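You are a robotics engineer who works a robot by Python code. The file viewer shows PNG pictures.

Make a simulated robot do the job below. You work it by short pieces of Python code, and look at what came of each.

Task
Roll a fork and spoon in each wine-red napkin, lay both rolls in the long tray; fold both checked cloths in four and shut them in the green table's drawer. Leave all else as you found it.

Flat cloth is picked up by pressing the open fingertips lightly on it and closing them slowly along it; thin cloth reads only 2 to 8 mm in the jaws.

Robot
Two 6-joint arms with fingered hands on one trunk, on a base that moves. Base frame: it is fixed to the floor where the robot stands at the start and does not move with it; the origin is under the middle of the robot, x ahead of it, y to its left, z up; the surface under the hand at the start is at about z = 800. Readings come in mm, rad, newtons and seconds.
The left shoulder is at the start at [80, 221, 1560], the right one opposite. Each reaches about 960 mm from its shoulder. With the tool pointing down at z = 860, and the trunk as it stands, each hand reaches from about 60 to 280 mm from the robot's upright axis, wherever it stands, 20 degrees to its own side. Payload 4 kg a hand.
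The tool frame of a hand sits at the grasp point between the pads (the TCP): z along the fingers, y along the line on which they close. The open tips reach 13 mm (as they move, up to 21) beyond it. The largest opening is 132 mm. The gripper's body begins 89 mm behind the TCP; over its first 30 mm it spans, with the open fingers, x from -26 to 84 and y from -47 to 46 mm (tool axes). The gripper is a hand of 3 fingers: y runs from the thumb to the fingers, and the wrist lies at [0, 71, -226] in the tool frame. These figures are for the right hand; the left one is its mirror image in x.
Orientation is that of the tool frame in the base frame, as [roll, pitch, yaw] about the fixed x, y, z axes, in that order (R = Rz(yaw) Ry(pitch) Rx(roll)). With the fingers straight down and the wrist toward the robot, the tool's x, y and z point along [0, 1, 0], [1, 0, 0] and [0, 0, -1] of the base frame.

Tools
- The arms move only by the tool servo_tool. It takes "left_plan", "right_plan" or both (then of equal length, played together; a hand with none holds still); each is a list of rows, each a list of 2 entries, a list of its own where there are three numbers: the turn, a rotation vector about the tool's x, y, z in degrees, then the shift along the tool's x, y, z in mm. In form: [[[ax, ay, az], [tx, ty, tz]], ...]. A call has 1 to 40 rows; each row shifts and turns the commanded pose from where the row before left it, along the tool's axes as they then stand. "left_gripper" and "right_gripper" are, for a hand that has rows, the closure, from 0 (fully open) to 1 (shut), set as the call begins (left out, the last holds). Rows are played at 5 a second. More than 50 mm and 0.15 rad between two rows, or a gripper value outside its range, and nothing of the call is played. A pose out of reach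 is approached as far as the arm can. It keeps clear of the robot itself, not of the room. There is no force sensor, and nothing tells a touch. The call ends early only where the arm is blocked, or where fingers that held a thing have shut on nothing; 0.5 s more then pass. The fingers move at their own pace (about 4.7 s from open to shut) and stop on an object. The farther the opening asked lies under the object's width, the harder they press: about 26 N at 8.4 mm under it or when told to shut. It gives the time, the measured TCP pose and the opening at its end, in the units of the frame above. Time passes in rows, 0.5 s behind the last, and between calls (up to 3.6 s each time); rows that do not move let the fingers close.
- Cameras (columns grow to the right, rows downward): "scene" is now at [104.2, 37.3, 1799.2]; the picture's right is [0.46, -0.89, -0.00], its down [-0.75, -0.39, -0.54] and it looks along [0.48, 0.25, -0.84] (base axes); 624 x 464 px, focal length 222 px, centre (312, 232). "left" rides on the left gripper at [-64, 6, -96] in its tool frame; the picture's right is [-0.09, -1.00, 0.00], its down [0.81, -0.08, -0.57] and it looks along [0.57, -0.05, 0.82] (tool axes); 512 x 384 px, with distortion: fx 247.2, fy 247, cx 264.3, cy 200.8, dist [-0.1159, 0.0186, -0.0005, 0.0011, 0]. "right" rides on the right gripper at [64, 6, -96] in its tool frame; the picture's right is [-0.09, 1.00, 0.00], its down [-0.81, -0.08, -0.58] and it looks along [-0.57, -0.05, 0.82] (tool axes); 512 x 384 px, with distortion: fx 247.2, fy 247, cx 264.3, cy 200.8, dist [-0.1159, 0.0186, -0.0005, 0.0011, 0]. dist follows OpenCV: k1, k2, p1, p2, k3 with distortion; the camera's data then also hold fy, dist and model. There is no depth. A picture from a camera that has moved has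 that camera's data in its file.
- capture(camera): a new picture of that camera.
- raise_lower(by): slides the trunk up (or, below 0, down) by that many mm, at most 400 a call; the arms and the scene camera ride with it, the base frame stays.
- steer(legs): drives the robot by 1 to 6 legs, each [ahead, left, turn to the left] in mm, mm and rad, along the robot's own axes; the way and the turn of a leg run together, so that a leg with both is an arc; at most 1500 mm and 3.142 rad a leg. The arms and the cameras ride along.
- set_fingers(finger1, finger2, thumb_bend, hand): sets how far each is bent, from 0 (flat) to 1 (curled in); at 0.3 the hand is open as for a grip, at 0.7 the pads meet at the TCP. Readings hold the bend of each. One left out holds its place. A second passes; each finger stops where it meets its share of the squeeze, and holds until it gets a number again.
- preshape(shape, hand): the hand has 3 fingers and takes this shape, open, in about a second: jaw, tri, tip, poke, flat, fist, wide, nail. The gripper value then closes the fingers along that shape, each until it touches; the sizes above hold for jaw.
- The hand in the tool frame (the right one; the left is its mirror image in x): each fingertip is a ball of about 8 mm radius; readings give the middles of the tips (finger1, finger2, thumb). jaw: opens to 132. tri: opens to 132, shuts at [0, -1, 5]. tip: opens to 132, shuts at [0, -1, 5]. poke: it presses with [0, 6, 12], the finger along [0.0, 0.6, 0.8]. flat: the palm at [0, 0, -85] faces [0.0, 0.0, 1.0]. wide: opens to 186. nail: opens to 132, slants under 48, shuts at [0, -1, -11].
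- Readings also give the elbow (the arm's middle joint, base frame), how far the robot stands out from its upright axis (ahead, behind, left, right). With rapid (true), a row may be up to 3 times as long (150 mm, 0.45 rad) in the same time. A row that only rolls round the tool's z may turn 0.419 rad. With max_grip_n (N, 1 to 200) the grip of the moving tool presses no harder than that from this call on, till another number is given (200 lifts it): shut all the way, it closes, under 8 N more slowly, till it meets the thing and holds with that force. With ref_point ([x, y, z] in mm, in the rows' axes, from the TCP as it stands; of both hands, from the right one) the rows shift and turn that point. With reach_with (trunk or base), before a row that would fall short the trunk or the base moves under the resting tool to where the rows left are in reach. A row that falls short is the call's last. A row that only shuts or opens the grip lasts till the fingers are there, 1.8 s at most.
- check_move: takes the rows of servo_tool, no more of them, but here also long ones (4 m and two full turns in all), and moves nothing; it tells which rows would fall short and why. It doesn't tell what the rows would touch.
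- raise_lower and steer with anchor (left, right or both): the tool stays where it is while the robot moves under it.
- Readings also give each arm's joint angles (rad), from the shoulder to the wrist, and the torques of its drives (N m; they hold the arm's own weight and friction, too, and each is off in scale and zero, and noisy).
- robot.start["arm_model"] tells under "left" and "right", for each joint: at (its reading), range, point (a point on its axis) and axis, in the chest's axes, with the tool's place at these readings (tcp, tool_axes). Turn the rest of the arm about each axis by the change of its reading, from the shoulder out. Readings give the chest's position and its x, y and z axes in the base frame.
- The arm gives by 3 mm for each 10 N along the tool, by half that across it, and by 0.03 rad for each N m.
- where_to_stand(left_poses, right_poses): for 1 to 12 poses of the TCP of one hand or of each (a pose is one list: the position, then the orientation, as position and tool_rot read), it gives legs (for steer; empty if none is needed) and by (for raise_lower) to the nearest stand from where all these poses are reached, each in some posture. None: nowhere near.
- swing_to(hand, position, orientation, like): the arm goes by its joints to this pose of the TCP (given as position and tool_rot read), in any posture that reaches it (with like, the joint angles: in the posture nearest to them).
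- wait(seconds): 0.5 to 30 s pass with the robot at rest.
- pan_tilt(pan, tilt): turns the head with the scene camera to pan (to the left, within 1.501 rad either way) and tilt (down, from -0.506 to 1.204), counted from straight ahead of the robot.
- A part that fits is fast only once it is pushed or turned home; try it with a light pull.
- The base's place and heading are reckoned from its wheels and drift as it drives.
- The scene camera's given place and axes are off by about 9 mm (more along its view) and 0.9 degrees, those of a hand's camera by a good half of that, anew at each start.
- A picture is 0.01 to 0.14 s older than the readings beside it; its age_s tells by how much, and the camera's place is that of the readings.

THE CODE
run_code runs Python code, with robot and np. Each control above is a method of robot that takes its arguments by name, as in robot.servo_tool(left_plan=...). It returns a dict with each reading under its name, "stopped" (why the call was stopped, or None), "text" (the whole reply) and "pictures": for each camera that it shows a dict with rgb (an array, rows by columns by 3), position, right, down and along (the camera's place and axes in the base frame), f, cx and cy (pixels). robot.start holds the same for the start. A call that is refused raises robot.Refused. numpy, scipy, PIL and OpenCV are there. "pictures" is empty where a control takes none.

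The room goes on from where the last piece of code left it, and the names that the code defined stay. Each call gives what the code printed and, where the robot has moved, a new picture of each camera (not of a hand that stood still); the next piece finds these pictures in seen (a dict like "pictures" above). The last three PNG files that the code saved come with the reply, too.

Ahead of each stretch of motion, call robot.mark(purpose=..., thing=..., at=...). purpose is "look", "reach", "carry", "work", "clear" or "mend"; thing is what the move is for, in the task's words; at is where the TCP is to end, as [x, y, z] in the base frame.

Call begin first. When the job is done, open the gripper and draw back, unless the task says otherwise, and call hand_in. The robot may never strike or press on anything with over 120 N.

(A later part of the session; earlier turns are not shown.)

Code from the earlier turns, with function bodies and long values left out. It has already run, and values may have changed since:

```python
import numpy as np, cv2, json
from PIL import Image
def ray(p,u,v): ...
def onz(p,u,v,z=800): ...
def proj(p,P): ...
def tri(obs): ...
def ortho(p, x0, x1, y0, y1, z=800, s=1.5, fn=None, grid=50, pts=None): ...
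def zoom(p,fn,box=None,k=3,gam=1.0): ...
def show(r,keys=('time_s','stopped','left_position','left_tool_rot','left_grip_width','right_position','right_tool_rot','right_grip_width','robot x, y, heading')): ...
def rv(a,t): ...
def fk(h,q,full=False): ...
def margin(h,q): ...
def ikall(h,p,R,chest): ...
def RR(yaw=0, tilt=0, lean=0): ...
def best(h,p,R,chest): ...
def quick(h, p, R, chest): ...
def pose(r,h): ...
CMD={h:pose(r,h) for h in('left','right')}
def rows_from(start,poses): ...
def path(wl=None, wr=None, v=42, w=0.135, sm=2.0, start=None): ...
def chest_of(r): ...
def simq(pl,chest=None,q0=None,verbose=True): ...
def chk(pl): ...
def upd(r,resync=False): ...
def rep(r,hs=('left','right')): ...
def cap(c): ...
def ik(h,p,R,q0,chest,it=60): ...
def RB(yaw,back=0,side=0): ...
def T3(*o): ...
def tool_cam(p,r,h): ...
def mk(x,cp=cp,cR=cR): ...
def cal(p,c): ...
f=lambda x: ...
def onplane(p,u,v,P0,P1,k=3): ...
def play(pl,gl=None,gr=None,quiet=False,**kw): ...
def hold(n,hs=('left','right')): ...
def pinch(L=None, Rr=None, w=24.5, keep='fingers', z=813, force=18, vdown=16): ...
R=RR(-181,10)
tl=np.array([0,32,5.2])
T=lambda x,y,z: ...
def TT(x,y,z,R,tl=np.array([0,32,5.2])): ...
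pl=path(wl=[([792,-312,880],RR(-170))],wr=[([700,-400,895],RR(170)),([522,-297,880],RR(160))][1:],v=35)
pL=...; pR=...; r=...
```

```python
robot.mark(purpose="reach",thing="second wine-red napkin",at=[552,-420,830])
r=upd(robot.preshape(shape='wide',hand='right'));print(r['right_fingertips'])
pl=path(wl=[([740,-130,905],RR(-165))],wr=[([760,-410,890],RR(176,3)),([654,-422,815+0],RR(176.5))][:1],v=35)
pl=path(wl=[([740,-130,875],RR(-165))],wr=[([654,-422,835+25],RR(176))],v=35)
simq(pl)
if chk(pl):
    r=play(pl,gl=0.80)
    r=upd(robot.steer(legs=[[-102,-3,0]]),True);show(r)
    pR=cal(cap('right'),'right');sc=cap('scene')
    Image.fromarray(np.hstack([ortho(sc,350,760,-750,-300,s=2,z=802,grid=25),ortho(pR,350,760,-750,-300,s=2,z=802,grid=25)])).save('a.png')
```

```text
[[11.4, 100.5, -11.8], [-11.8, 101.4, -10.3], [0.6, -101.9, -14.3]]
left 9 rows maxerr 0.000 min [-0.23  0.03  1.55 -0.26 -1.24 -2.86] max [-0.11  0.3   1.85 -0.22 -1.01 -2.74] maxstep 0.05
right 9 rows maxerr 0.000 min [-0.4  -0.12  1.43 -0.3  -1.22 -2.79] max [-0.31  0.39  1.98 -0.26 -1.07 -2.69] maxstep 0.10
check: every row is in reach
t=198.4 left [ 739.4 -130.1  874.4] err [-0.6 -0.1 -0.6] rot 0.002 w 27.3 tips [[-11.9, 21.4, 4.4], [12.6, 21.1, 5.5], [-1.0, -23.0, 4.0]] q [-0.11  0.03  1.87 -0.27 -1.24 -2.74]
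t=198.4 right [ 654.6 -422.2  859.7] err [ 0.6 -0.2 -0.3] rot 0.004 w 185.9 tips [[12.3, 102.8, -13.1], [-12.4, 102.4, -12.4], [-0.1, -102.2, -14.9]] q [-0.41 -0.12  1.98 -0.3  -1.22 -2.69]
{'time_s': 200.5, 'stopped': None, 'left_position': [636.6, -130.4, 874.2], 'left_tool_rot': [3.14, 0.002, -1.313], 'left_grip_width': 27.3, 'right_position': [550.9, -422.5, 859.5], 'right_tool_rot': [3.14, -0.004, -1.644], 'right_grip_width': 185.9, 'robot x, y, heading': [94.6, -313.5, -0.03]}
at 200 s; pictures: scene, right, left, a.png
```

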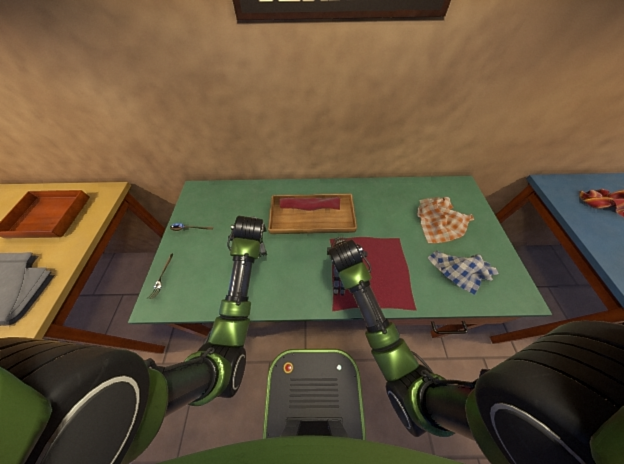

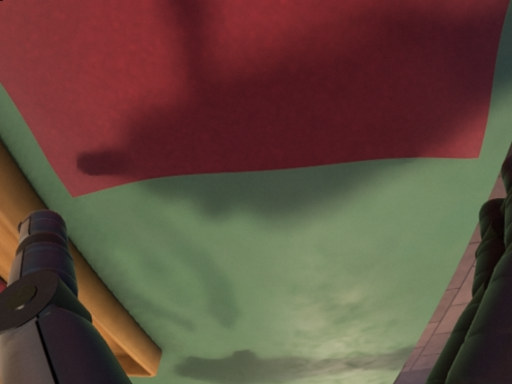

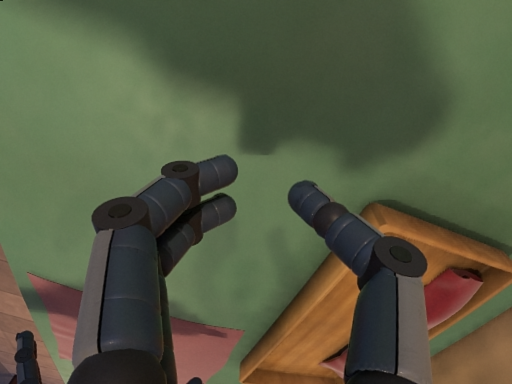

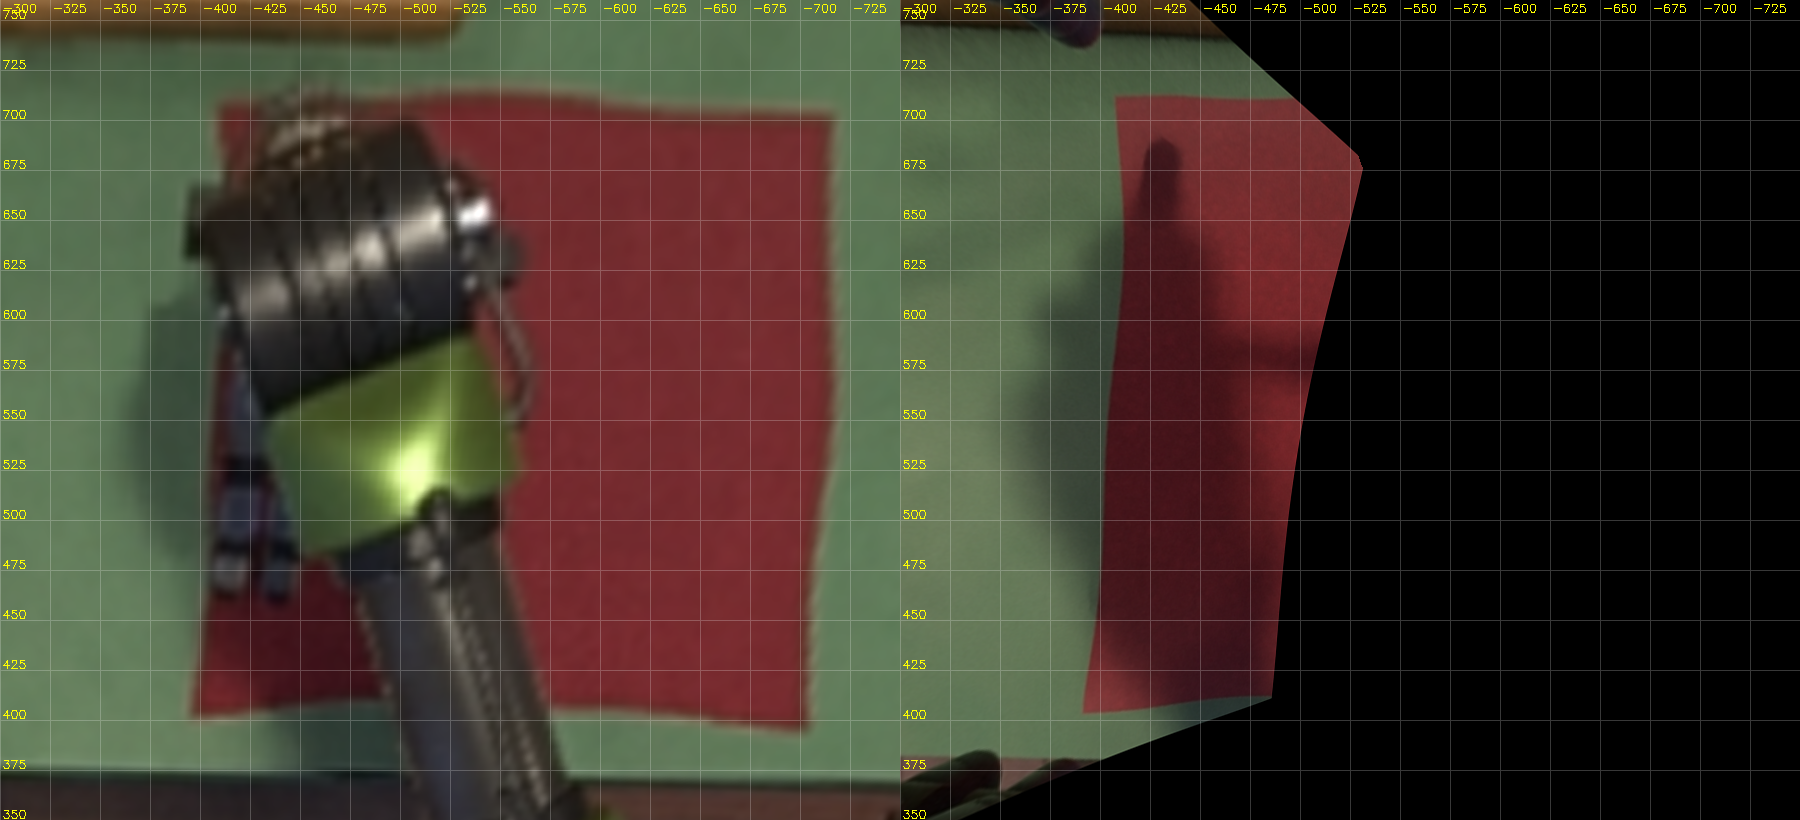

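```python
R=RR(176.3,-0.55)
r=play(path(wr=[([556,-422,810],R),([556,-422,795],R,7)],v=20,sm=1))
robot.mark(purpose="carry",thing="second wine-red napkin",at=[566,140,796])
r=play(path(wr=[([556,-317,795],R)],v=20,sm=2))
sc=cap('scene');ortho(sc,350,760,-750,-200,s=2,z=802,grid=25,fn='a.png')
```

```text
t=202.0 right [ 555.2 -422.   795.6] err [-0.8  0.   0.6] rot 0.003 w 185.9 tips [[12.3, 102.8, -13.1], [-12.4, 102.4, -12.4], [-0.1, -102.2, -14.9]] q [-0.39 -0.12  1.8  -0.31 -1.05 -2.64]
t=204.3 right [ 555.3 -316.8  795.8] err [-0.7  0.2  0.8] rot 0.005 w 185.9 tips [[12.3, 102.8, -13.1], [-12.0, 102.0, -12.9], [-0.1, -102.2, -14.9]] q [-0.65  0.01  1.66 -0.46 -1.14 -2.37]
at 204 s; pictures: scene, right, a.png
```

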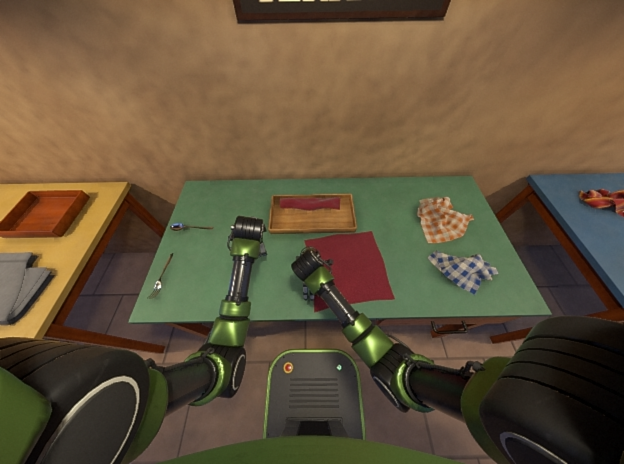

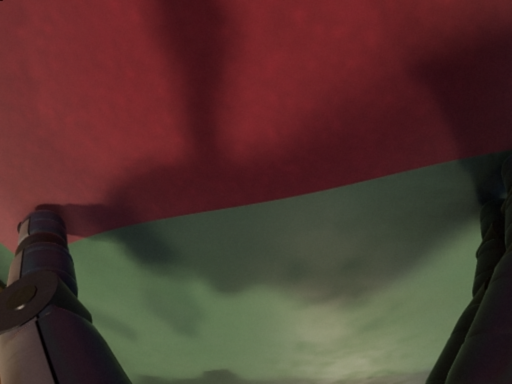

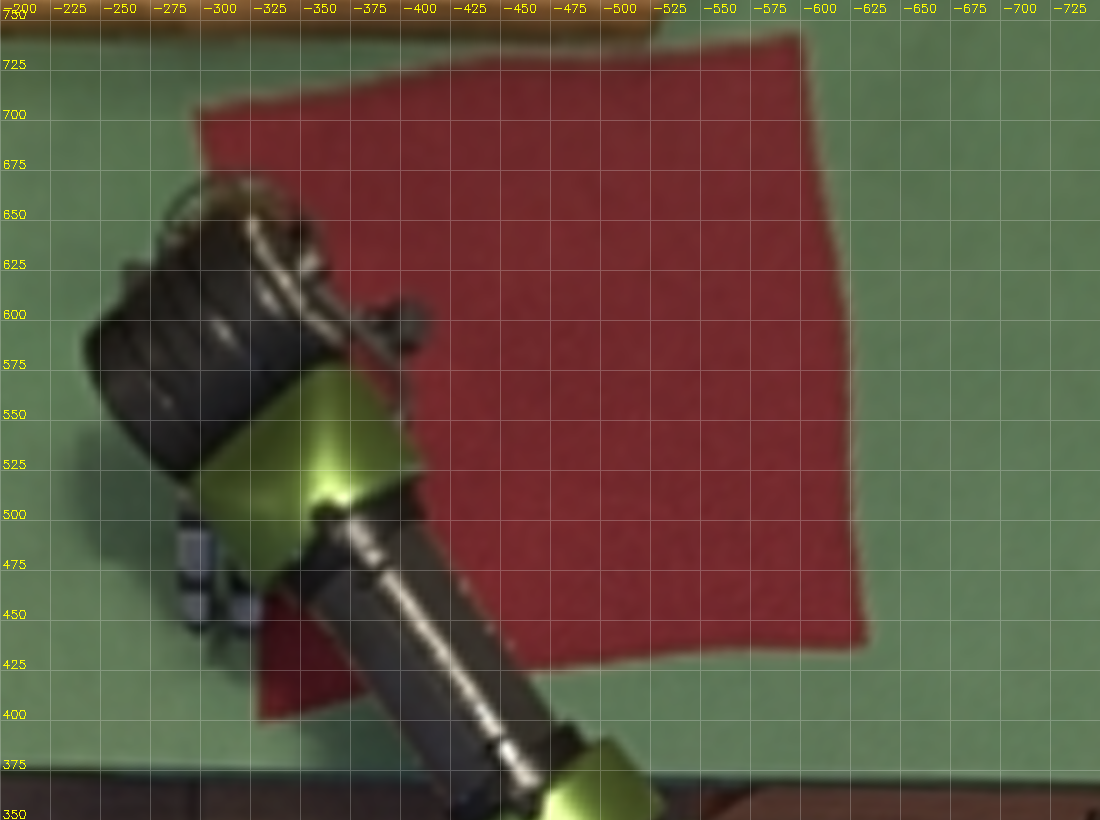

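```python
th=np.array([0,-102.2,-14.9]);Pth=CMD['right'][0]+CMD['right'][1]@th;print(Pth)
def about(P,R,dz=0): return (P+np.array([0,0,dz])-R@th,R)
robot.mark(purpose="mend",thing="second wine-red napkin",at=[558,-336,795])
r=play(path(wr=[about(Pth,RR(178,-2),1),about(Pth,RR(187.5,-2),1),about(Pth,RR(187.5,0.2),0)],v=12,w=.06,sm=1));print(r['right_tool_rot'],r['right_joint torques'])
P2=Pth+np.array([-6,45,0])
r=play(path(wr=[about(P2,RR(178.5,0.2),0)],v=16,w=.04,sm=1));print(r['right_tool_rot'],r['right_joint torques'])
sc=cap('scene');ortho(sc,350,760,-700,-150,s=2,z=802,grid=25,fn='a.png')
```

```text
[ 658.13 -323.6   808.92]
t=205.9 right [ 556.4 -336.3  795.4] err [-0.45  0.64  1.74] rot 0.000 w 185.9 tips [[11.8, 102.6, -13.5], [-12.1, 102.3, -13.0], [-0.1, -102.2, -14.9]] q [-0.58 -0.04  1.71 -0.31 -1.03 -2.65]
[-3.138, 0.0, -1.44] [-1.68, 8.8, 0.46, 6.61, -0.27, 0.39, -0.09]
t=207.4 right [ 550.  -274.7  795.5] err [-0.01  1.23  1.84] rot 0.009 w 185.2 tips [[12.6, 101.1, -11.7], [-12.1, 102.3, -13.0], [-0.1, -102.2, -14.9]] q [-0.74  0.06  1.59 -0.49 -1.15 -2.33]
[3.136, 0.0, -1.595] [-1.77, 10.11, 0.39, 6.98, -0.13, 0.52, 0.1]
at 207 s; pictures: scene, right, a.png
```

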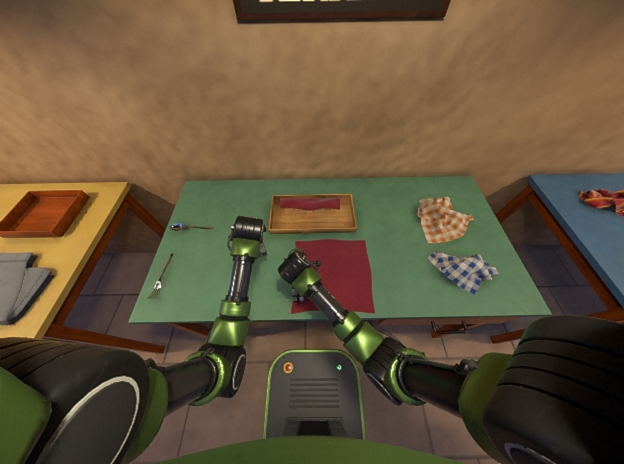

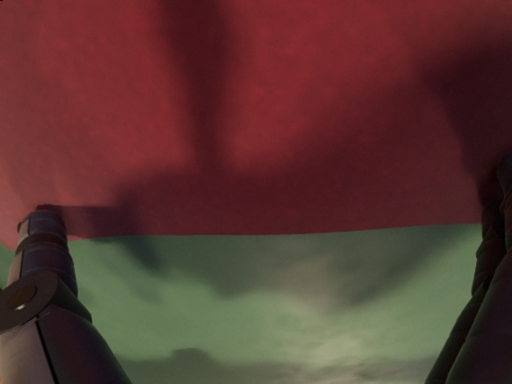

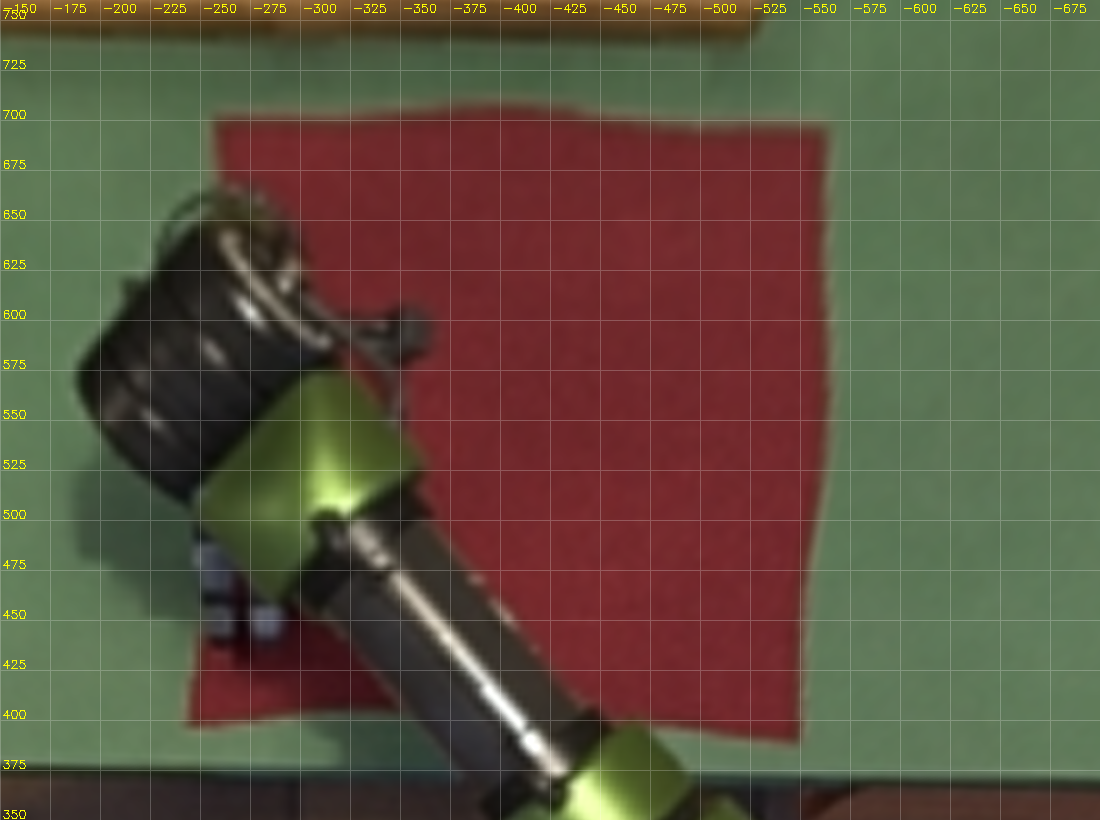

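```python
robot.mark(purpose="carry",thing="second wine-red napkin",at=[556,165,796])
r=upd(robot.steer(legs=[[-8,440,0]]),True);show(r);print(r['chest position'])
sc=cap('scene');ortho(sc,350,860,-250,360,s=2,z=802,grid=25,fn='a.png')
```

```text
{'time_s': 210.7, 'stopped': None, 'left_position': [643.5, 307.8, 874.5], 'left_tool_rot': [-3.142, 0.0, -1.319], 'left_grip_width': 27.3, 'right_position': [556.2, 163.0, 794.9], 'right_tool_rot': [3.138, 0.0, -1.602], 'right_grip_width': 185.9, 'robot x, y, heading': [104.3, 129.1, -0.035]}
[107.2, 128.9, 1402.3]
at 211 s; pictures: scene, right, left, a.png
```

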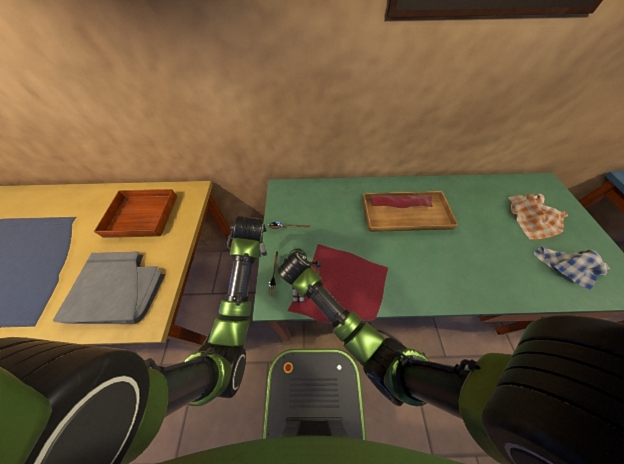

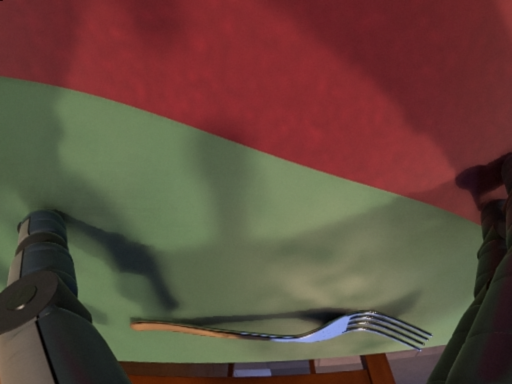

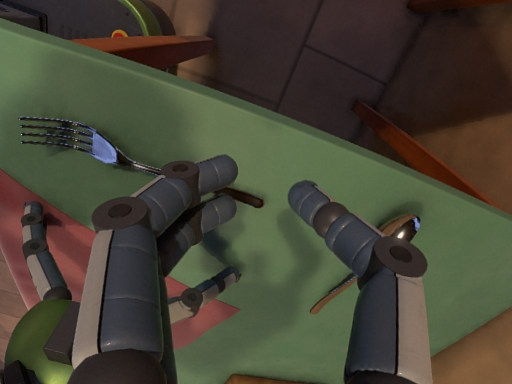

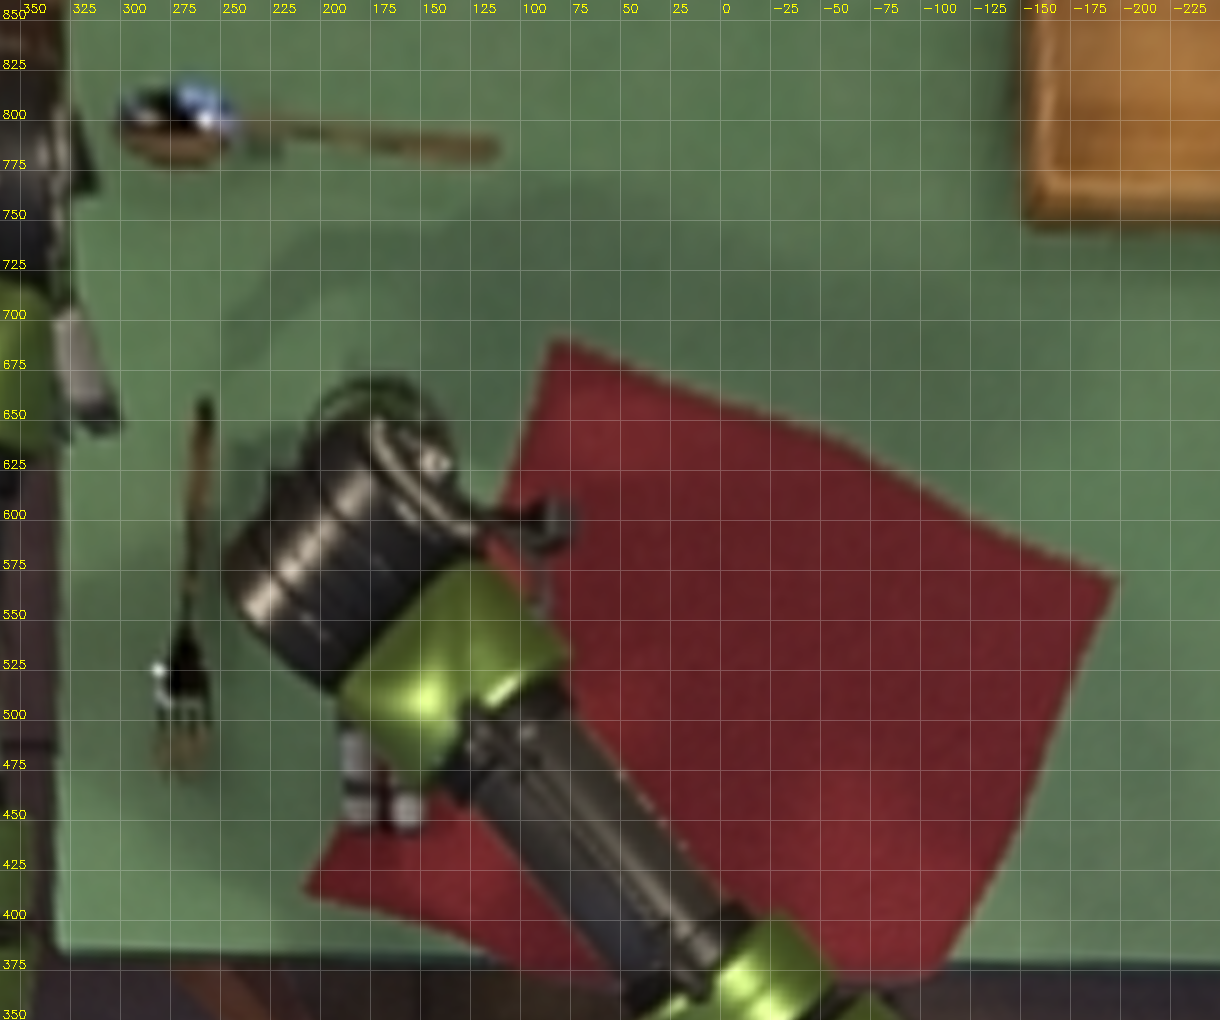

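```python
th=np.array([0,-102.2,-14.9])
R=RR(138,-6)
def ab(x,y,z,R=R): return (np.array([x,y,z])-R@th,R)
robot.mark(purpose="mend",thing="second wine-red napkin",at=ab(690,-150,808)[0].tolist())
pl=path(wr=[([556,163,825],RR(176)),ab(570,-120,850),ab(561,-172,828),ab(561,-172,808.3)+(7,)],v=36,sm=2);simq(pl)
if chk(pl):
    r=play(pl)
    r=play(path(wr=[ab(660,-160,808.3)],v=16,sm=2))
    sc=cap('scene');ortho(sc,350,860,-250,360,s=2,z=802,grid=25,fn='a.png')
```

```text
right 14 rows maxerr 0.000 min [-0.73 -0.28  1.61 -0.51 -1.46 -2.32] max [-0.12  0.06  2.04 -0.44 -1.17 -2.19] maxstep 0.10
check: every row is in reach
t=214.0 right [ 484.1 -104.1  805.4] err [-0.21 -1.15  1.24] rot 0.004 w 185.2 tips [[11.8, 101.3, -12.3], [-12.2, 103.0, -12.7], [-0.1, -102.2, -14.9]] q [-0.13 -0.29  1.99 -0.44 -1.29 -2.29]
t=216.3 right [583.4 -91.7 804.7] err [ 0.09 -0.75  0.54] rot 0.010 w 185.2 tips [[11.8, 101.3, -12.3], [-12.2, 103.0, -12.7], [-0.1, -102.2, -14.9]] q [-0.14 -0.03  1.74 -0.45 -1.3  -2.28]
at 216 s; pictures: scene, right, a.png
```

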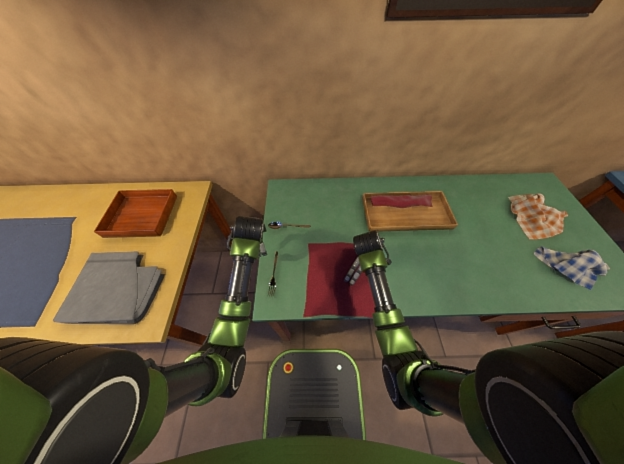

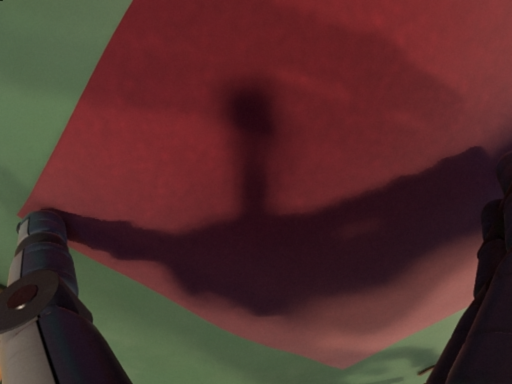

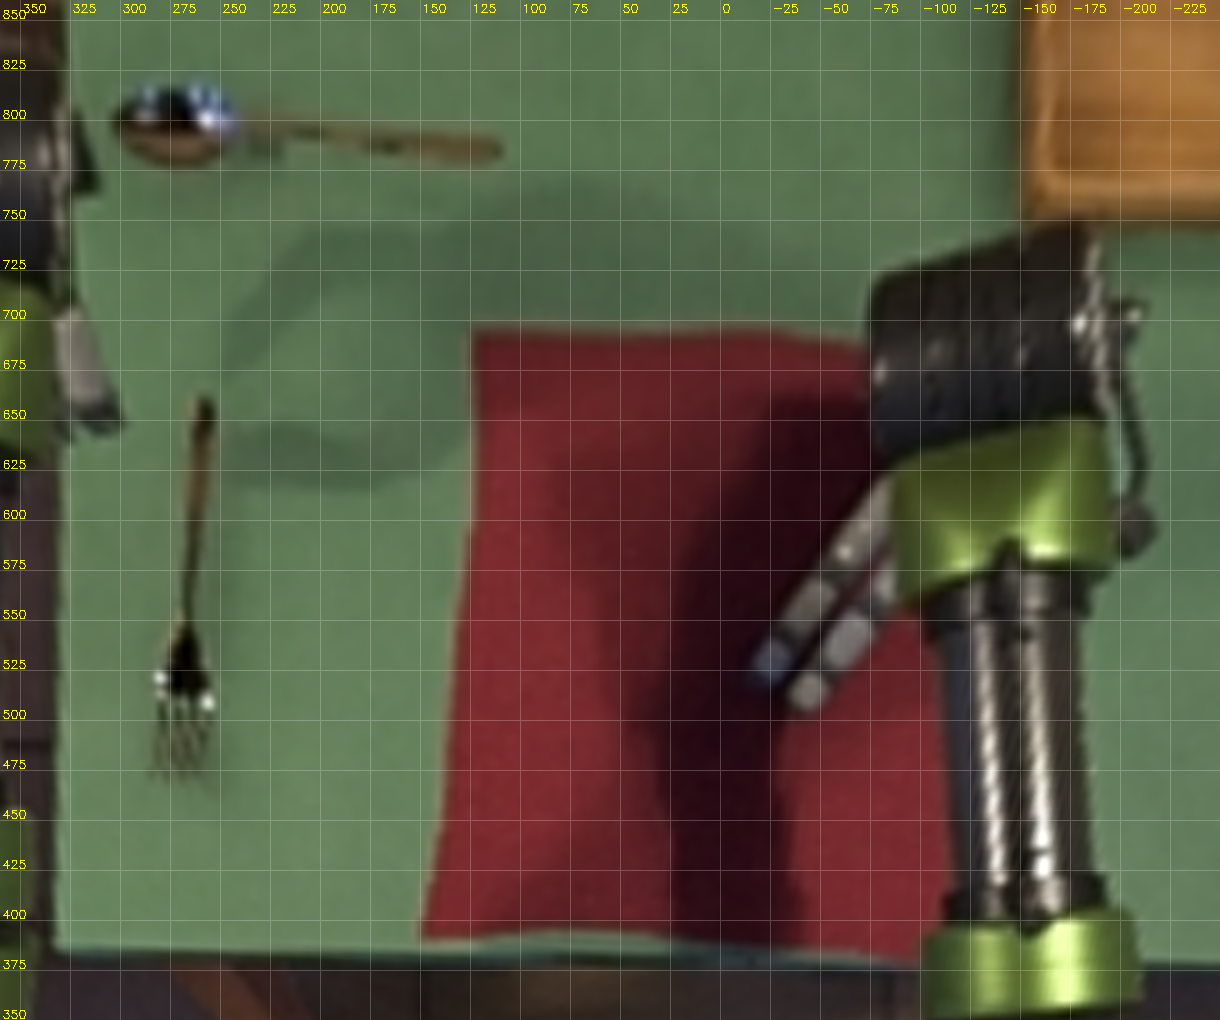

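```python
r=play(path(wr=[ab(688,-173,808.3)],v=14,sm=1))
robot.mark(purpose="reach",thing="spoon",at=[794,222,845])
r=play(path(wr=[ab(680,-168,862)],v=25,sm=1))
r=upd(robot.preshape(shape='nail',hand='right'))
pl=path(wl=[([794,222,846],RR(-184))],wr=[([560,-110,880],RR(120,-3))],v=11);simq(pl)
if chk(pl):
    r=play(pl,gl=0.83,gr=0.83)
    pL=cal(cap('left'),'left');zoom(pL,'a.png',k=2)
    ortho(pL,740,860,80,330,s=4,z=813,grid=10,fn='b.png')
    ortho(cap('scene'),350,860,-250,360,s=2,z=802,grid=25,fn='c.png')
```

```text
t=217.6 right [ 611.  -104.7  804.5] err [-0.31 -0.75  0.34] rot 0.009 w 185.2 tips [[11.8, 101.3, -12.3], [-12.2, 103.0, -12.7], [-0.1, -104.2, -15.2]] q [-0.1   0.04  1.66 -0.43 -1.28 -2.31]
t=219.0 right [ 603.6 -100.4  857.9] err [ 0.29 -1.45  0.04] rot 0.004 w 185.2 tips [[11.8, 101.3, -12.3], [-12.2, 103.0, -12.7], [0.4, -103.3, -14.7]] q [-0.11  0.04  1.82 -0.42 -1.43 -2.37]
left 18 rows maxerr 0.001 min [-0.18  0.04  1.18 -0.26 -1.24 -2.96] max [-0.11  0.46  1.84 -0.11 -0.95 -2.75] maxstep 0.05
right 18 rows maxerr 0.000 min [-0.14 -0.04  1.81 -0.58 -1.62 -2.36] max [-0.11  0.04  1.96 -0.42 -1.44 -2.11] maxstep 0.02
check: every row is in reach
t=223.8 left [794.  221.7 845.8] err [ 0.  -0.3 -0.2] rot 0.008 w 21.3 tips [[-11.8, 19.1, 5.0], [12.3, 19.1, 5.7], [-0.1, -20.1, 4.3]] q [-0.18  0.45  1.21 -0.13 -0.97 -2.95]
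t=223.8 right [ 560.5 -111.3  879.8] err [ 0.5 -1.3 -0.2] rot 0.005 w 21.8 tips [[12.4, 19.4, -10.7], [-12.0, 18.5, -11.1], [-0.2, -19.9, -12.1]] q [-0.14 -0.05  1.98 -0.58 -1.61 -2.12]
at 224 s; pictures: scene, right, left, a.png, b.png, c.png
```

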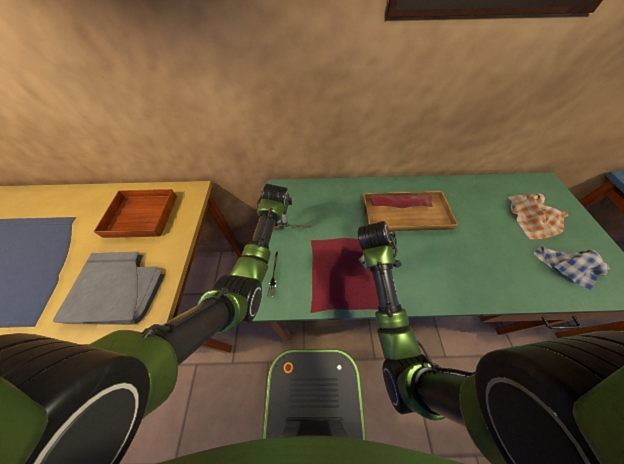

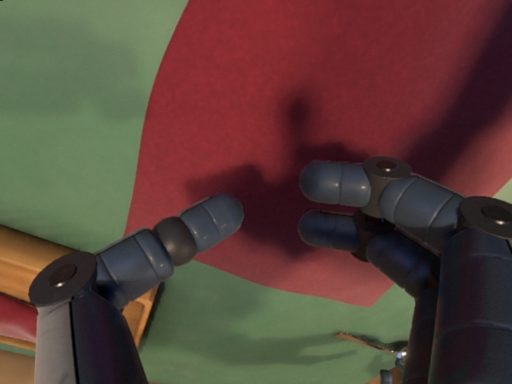

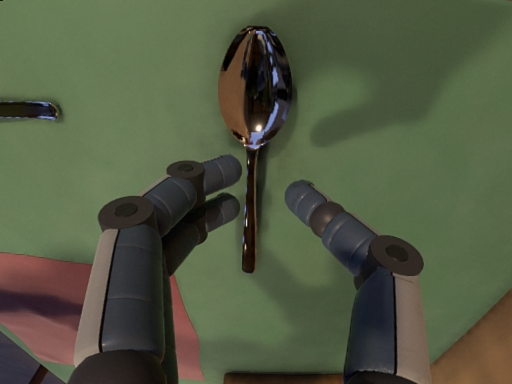

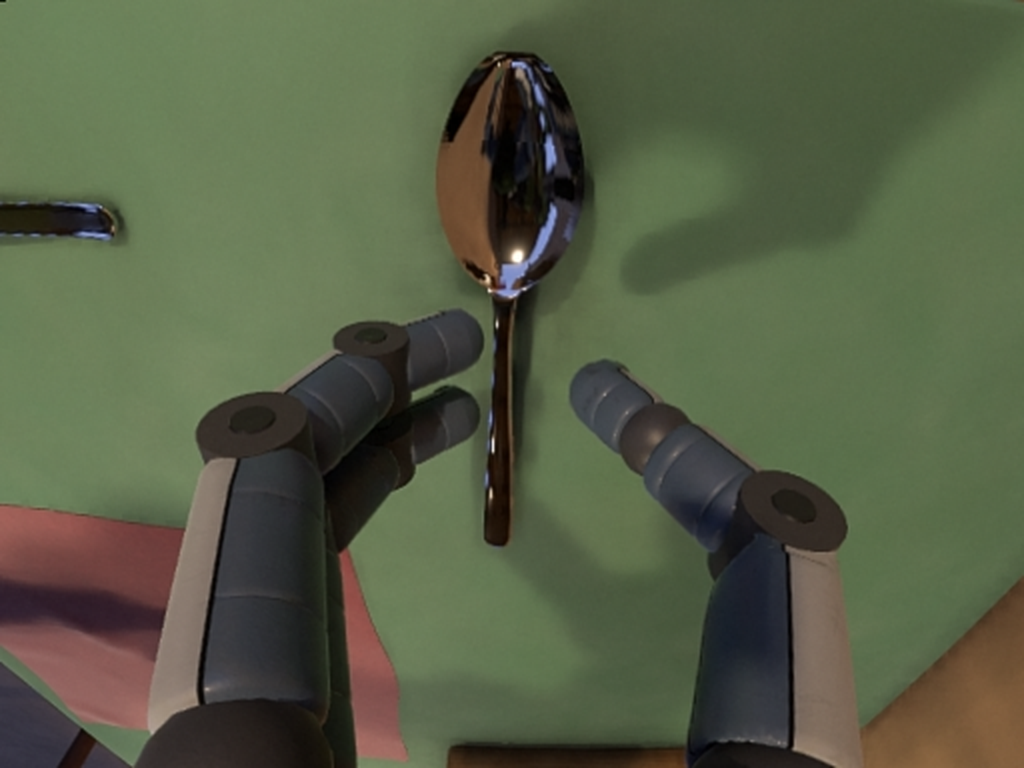

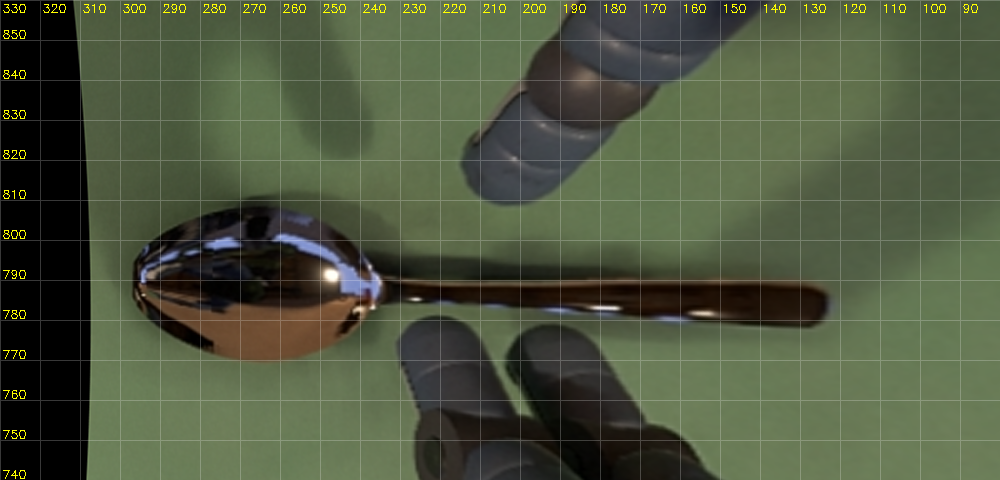

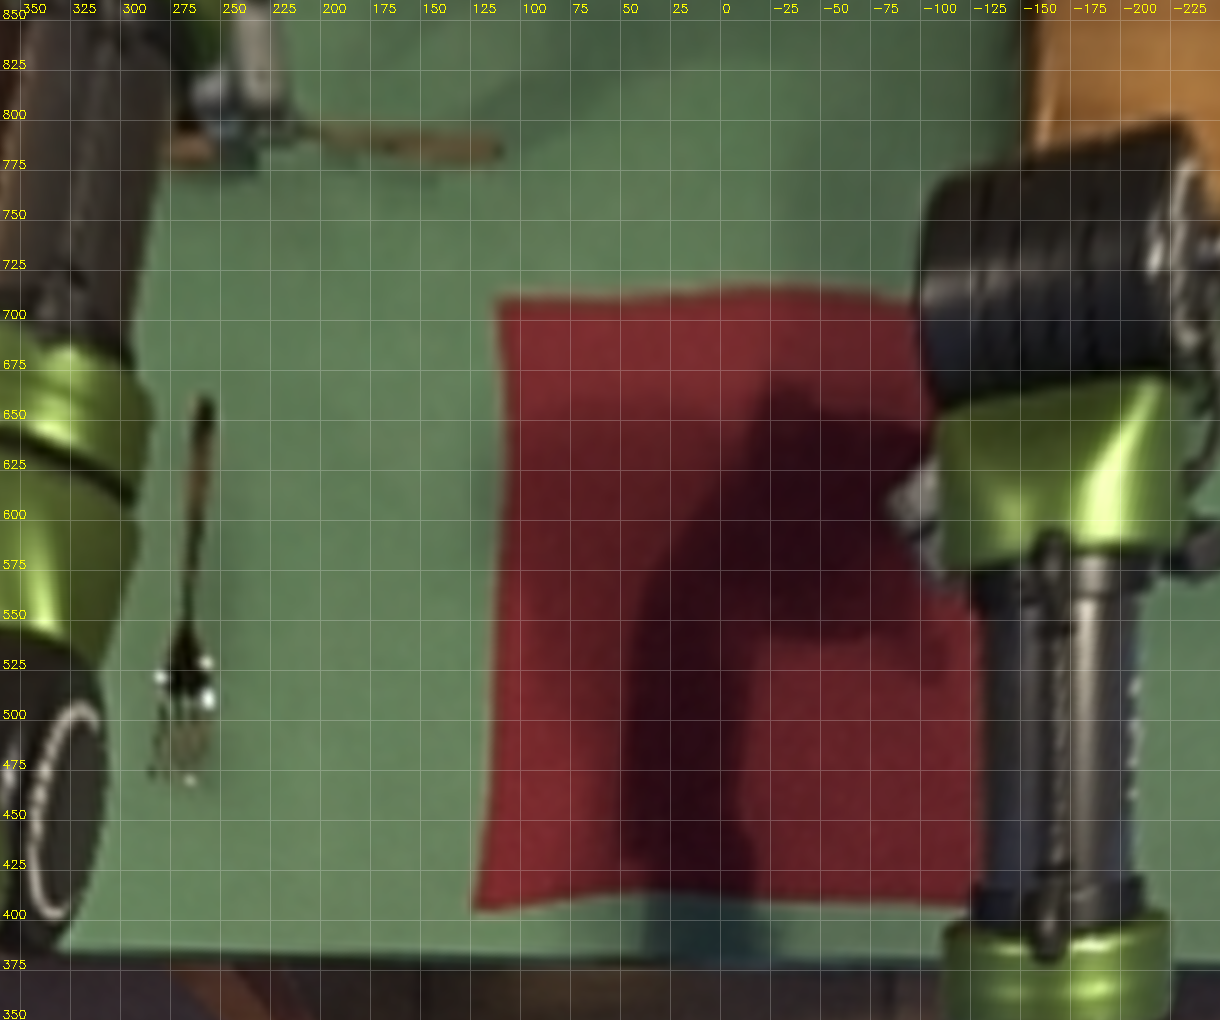

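```python
R=RR(-182.5)
robot.mark(purpose="reach",thing="spoon",at=[786.6,218,818])
r=play(path(wl=[([786.6,218,830],R),([786.6,218,818.3],R,8)],v=14,sm=1))
r=play(hold(5,['left']),gl=1.0,max_grip_n=8)
zoom(cap('left'),'a.png',k=2)
robot.mark(purpose="carry",thing="spoon",at=[527,-16,818])
r=play(path(wl=[([786.6,218,838],R)],v=9,sm=1))
zoom(cap('left'),'b.png',k=2)
tp=np.array(r['left_fingertips']);gap=(tp[0,1]+tp[1,1])/2-tp[2,1];print('gap',gap)
if gap>11.8:
    pl=path(wl=[([700,130,842],R),([527,-16,836],R),([527,-16,826],R,8)],wr=[([560,-170,880],RR(120,-3)),([560,-215,880],RR(120,-3)),([560,-215,880],RR(120,-3))],v=36,sm=3);simq(pl)
    r=play(pl);zoom(cap('left'),'c.png',k=2)
```

```text
t=224.9 left [786.6 217.  818.1] err [ 0.  -1.  -0.2] rot 0.007 w 21.3 tips [[-11.8, 19.1, 5.0], [12.3, 19.1, 5.7], [-0.1, -20.1, 4.3]] q [-0.2   0.44  1.15 -0.16 -0.9  -2.9 ]
t=226.9 left [786.5 217.1 818. ] err [-0.1 -0.9 -0.3] rot 0.007 w 0.0 tips [[-11.7, 4.1, 4.0], [12.1, 4.4, 4.1], [0.0, -4.0, 2.0]] q [-0.2   0.44  1.15 -0.16 -0.9  -2.9 ]
t=228.3 left [786.4 217.2 837.8] err [-0.2 -0.8 -0.2] rot 0.007 w 0.0 tips [[-12.0, 4.8, 4.9], [11.4, 4.6, 5.7], [-0.2, -4.6, 2.9]] q [-0.2   0.43  1.21 -0.15 -0.96 -2.91]
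gap 9.299999999999999
at 228 s; pictures: scene, left, a.png, b.png
```

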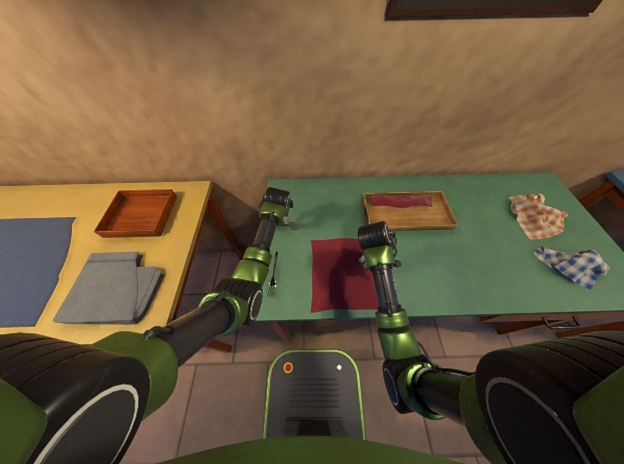

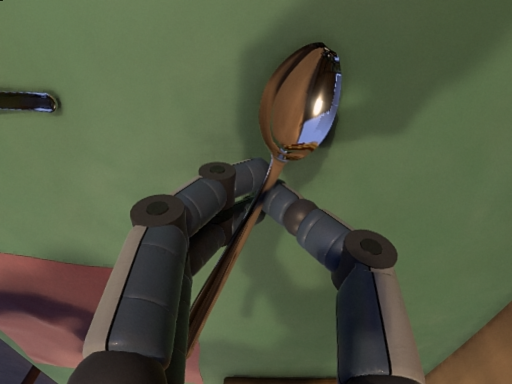

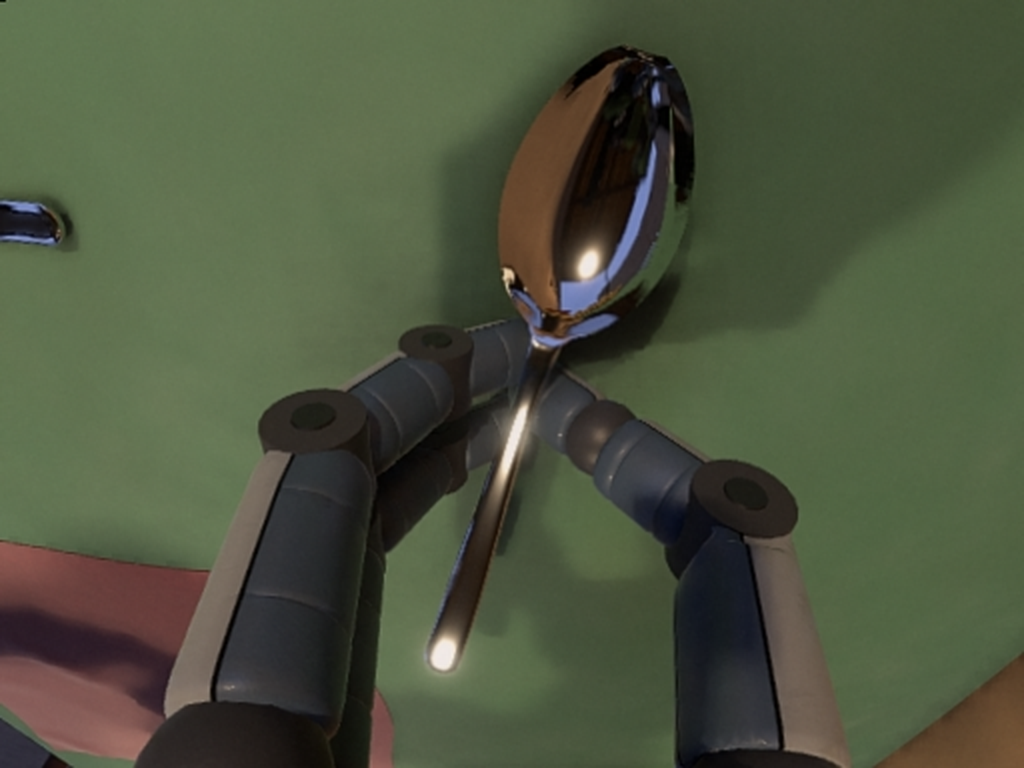

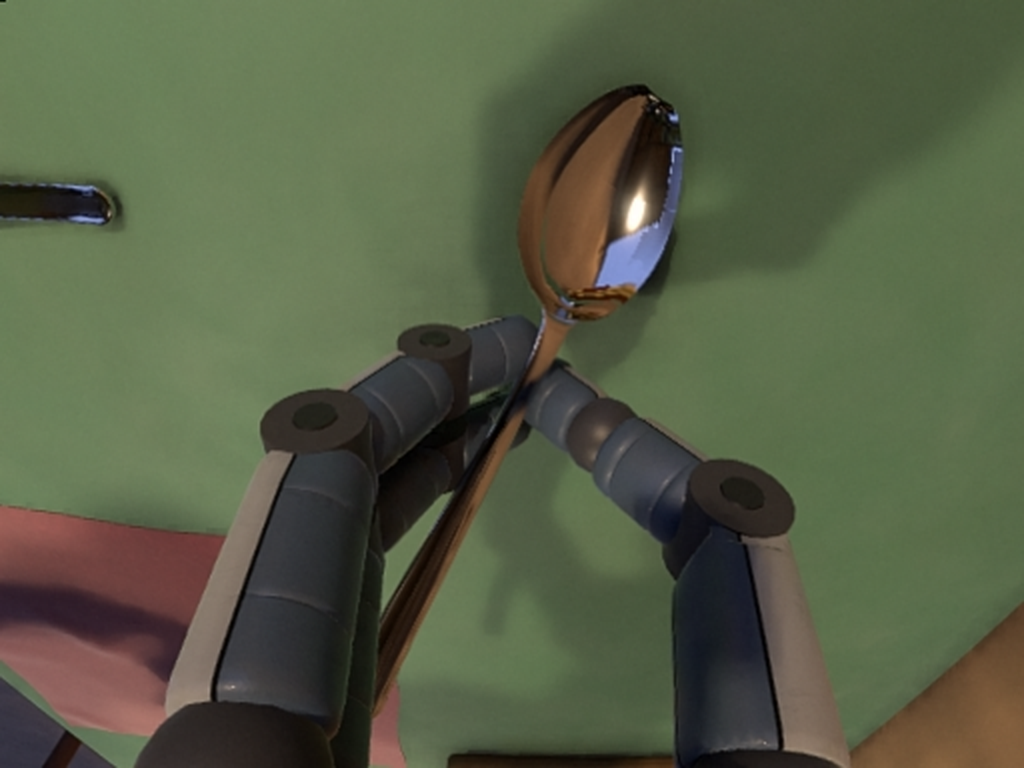

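```python
robot.mark(purpose="carry",thing="spoon",at=[527,-16,824])
RW=RR(120,-3)
pl=path(wl=[([760,160,830],RR(-182)),([690,105,830],RR(-178)),([560,45,830],RR(-172)),([530,15,828],RR(-170))],wr=[([560,-150,880],RW),([560,-190,880],RW),([560,-215,880],RW),([560,-215,880],RW)],v=20,sm=3);simq(pl)
if chk(pl):
    r=play(pl);pL=cal(cap('left'),'left');zoom(pL,'a.png',k=2)
    ortho(cap('scene'),350,860,-250,360,s=2,z=802,grid=25,fn='c.png')
```

```text
left 20 rows maxerr 0.001 min [-0.87  0.13  1.19 -0.61 -1.39 -2.9 ] max [-0.2   0.44  1.6  -0.15 -0.95 -2.05] maxstep 0.05
right 20 rows maxerr 0.001 min [-0.14 -0.05  1.95 -0.58 -1.61 -2.34] max [ 0.15 -0.03  1.97 -0.48 -1.48 -2.11] maxstep 0.03
check: every row is in reach
t=233.9 left [530.5  13.7 827. ] err [ 0.5 -1.3 -1. ] rot 0.003 w 0.0 tips [[-12.2, 4.6, 4.8], [12.2, 3.7, 4.1], [0.0, -2.9, 2.7]] q [-0.87  0.14  1.59 -0.62 -1.4  -2.05]
t=233.9 right [ 561.  -215.2  879.7] err [ 1.  -0.2 -0.3] rot 0.004 w 21.8 tips [[12.4, 19.4, -10.7], [-12.0, 18.5, -11.1], [-0.2, -19.9, -12.1]] q [ 0.15 -0.03  1.96 -0.48 -1.48 -2.35]
at 234 s; pictures: scene, right, left, a.png, c.png
```

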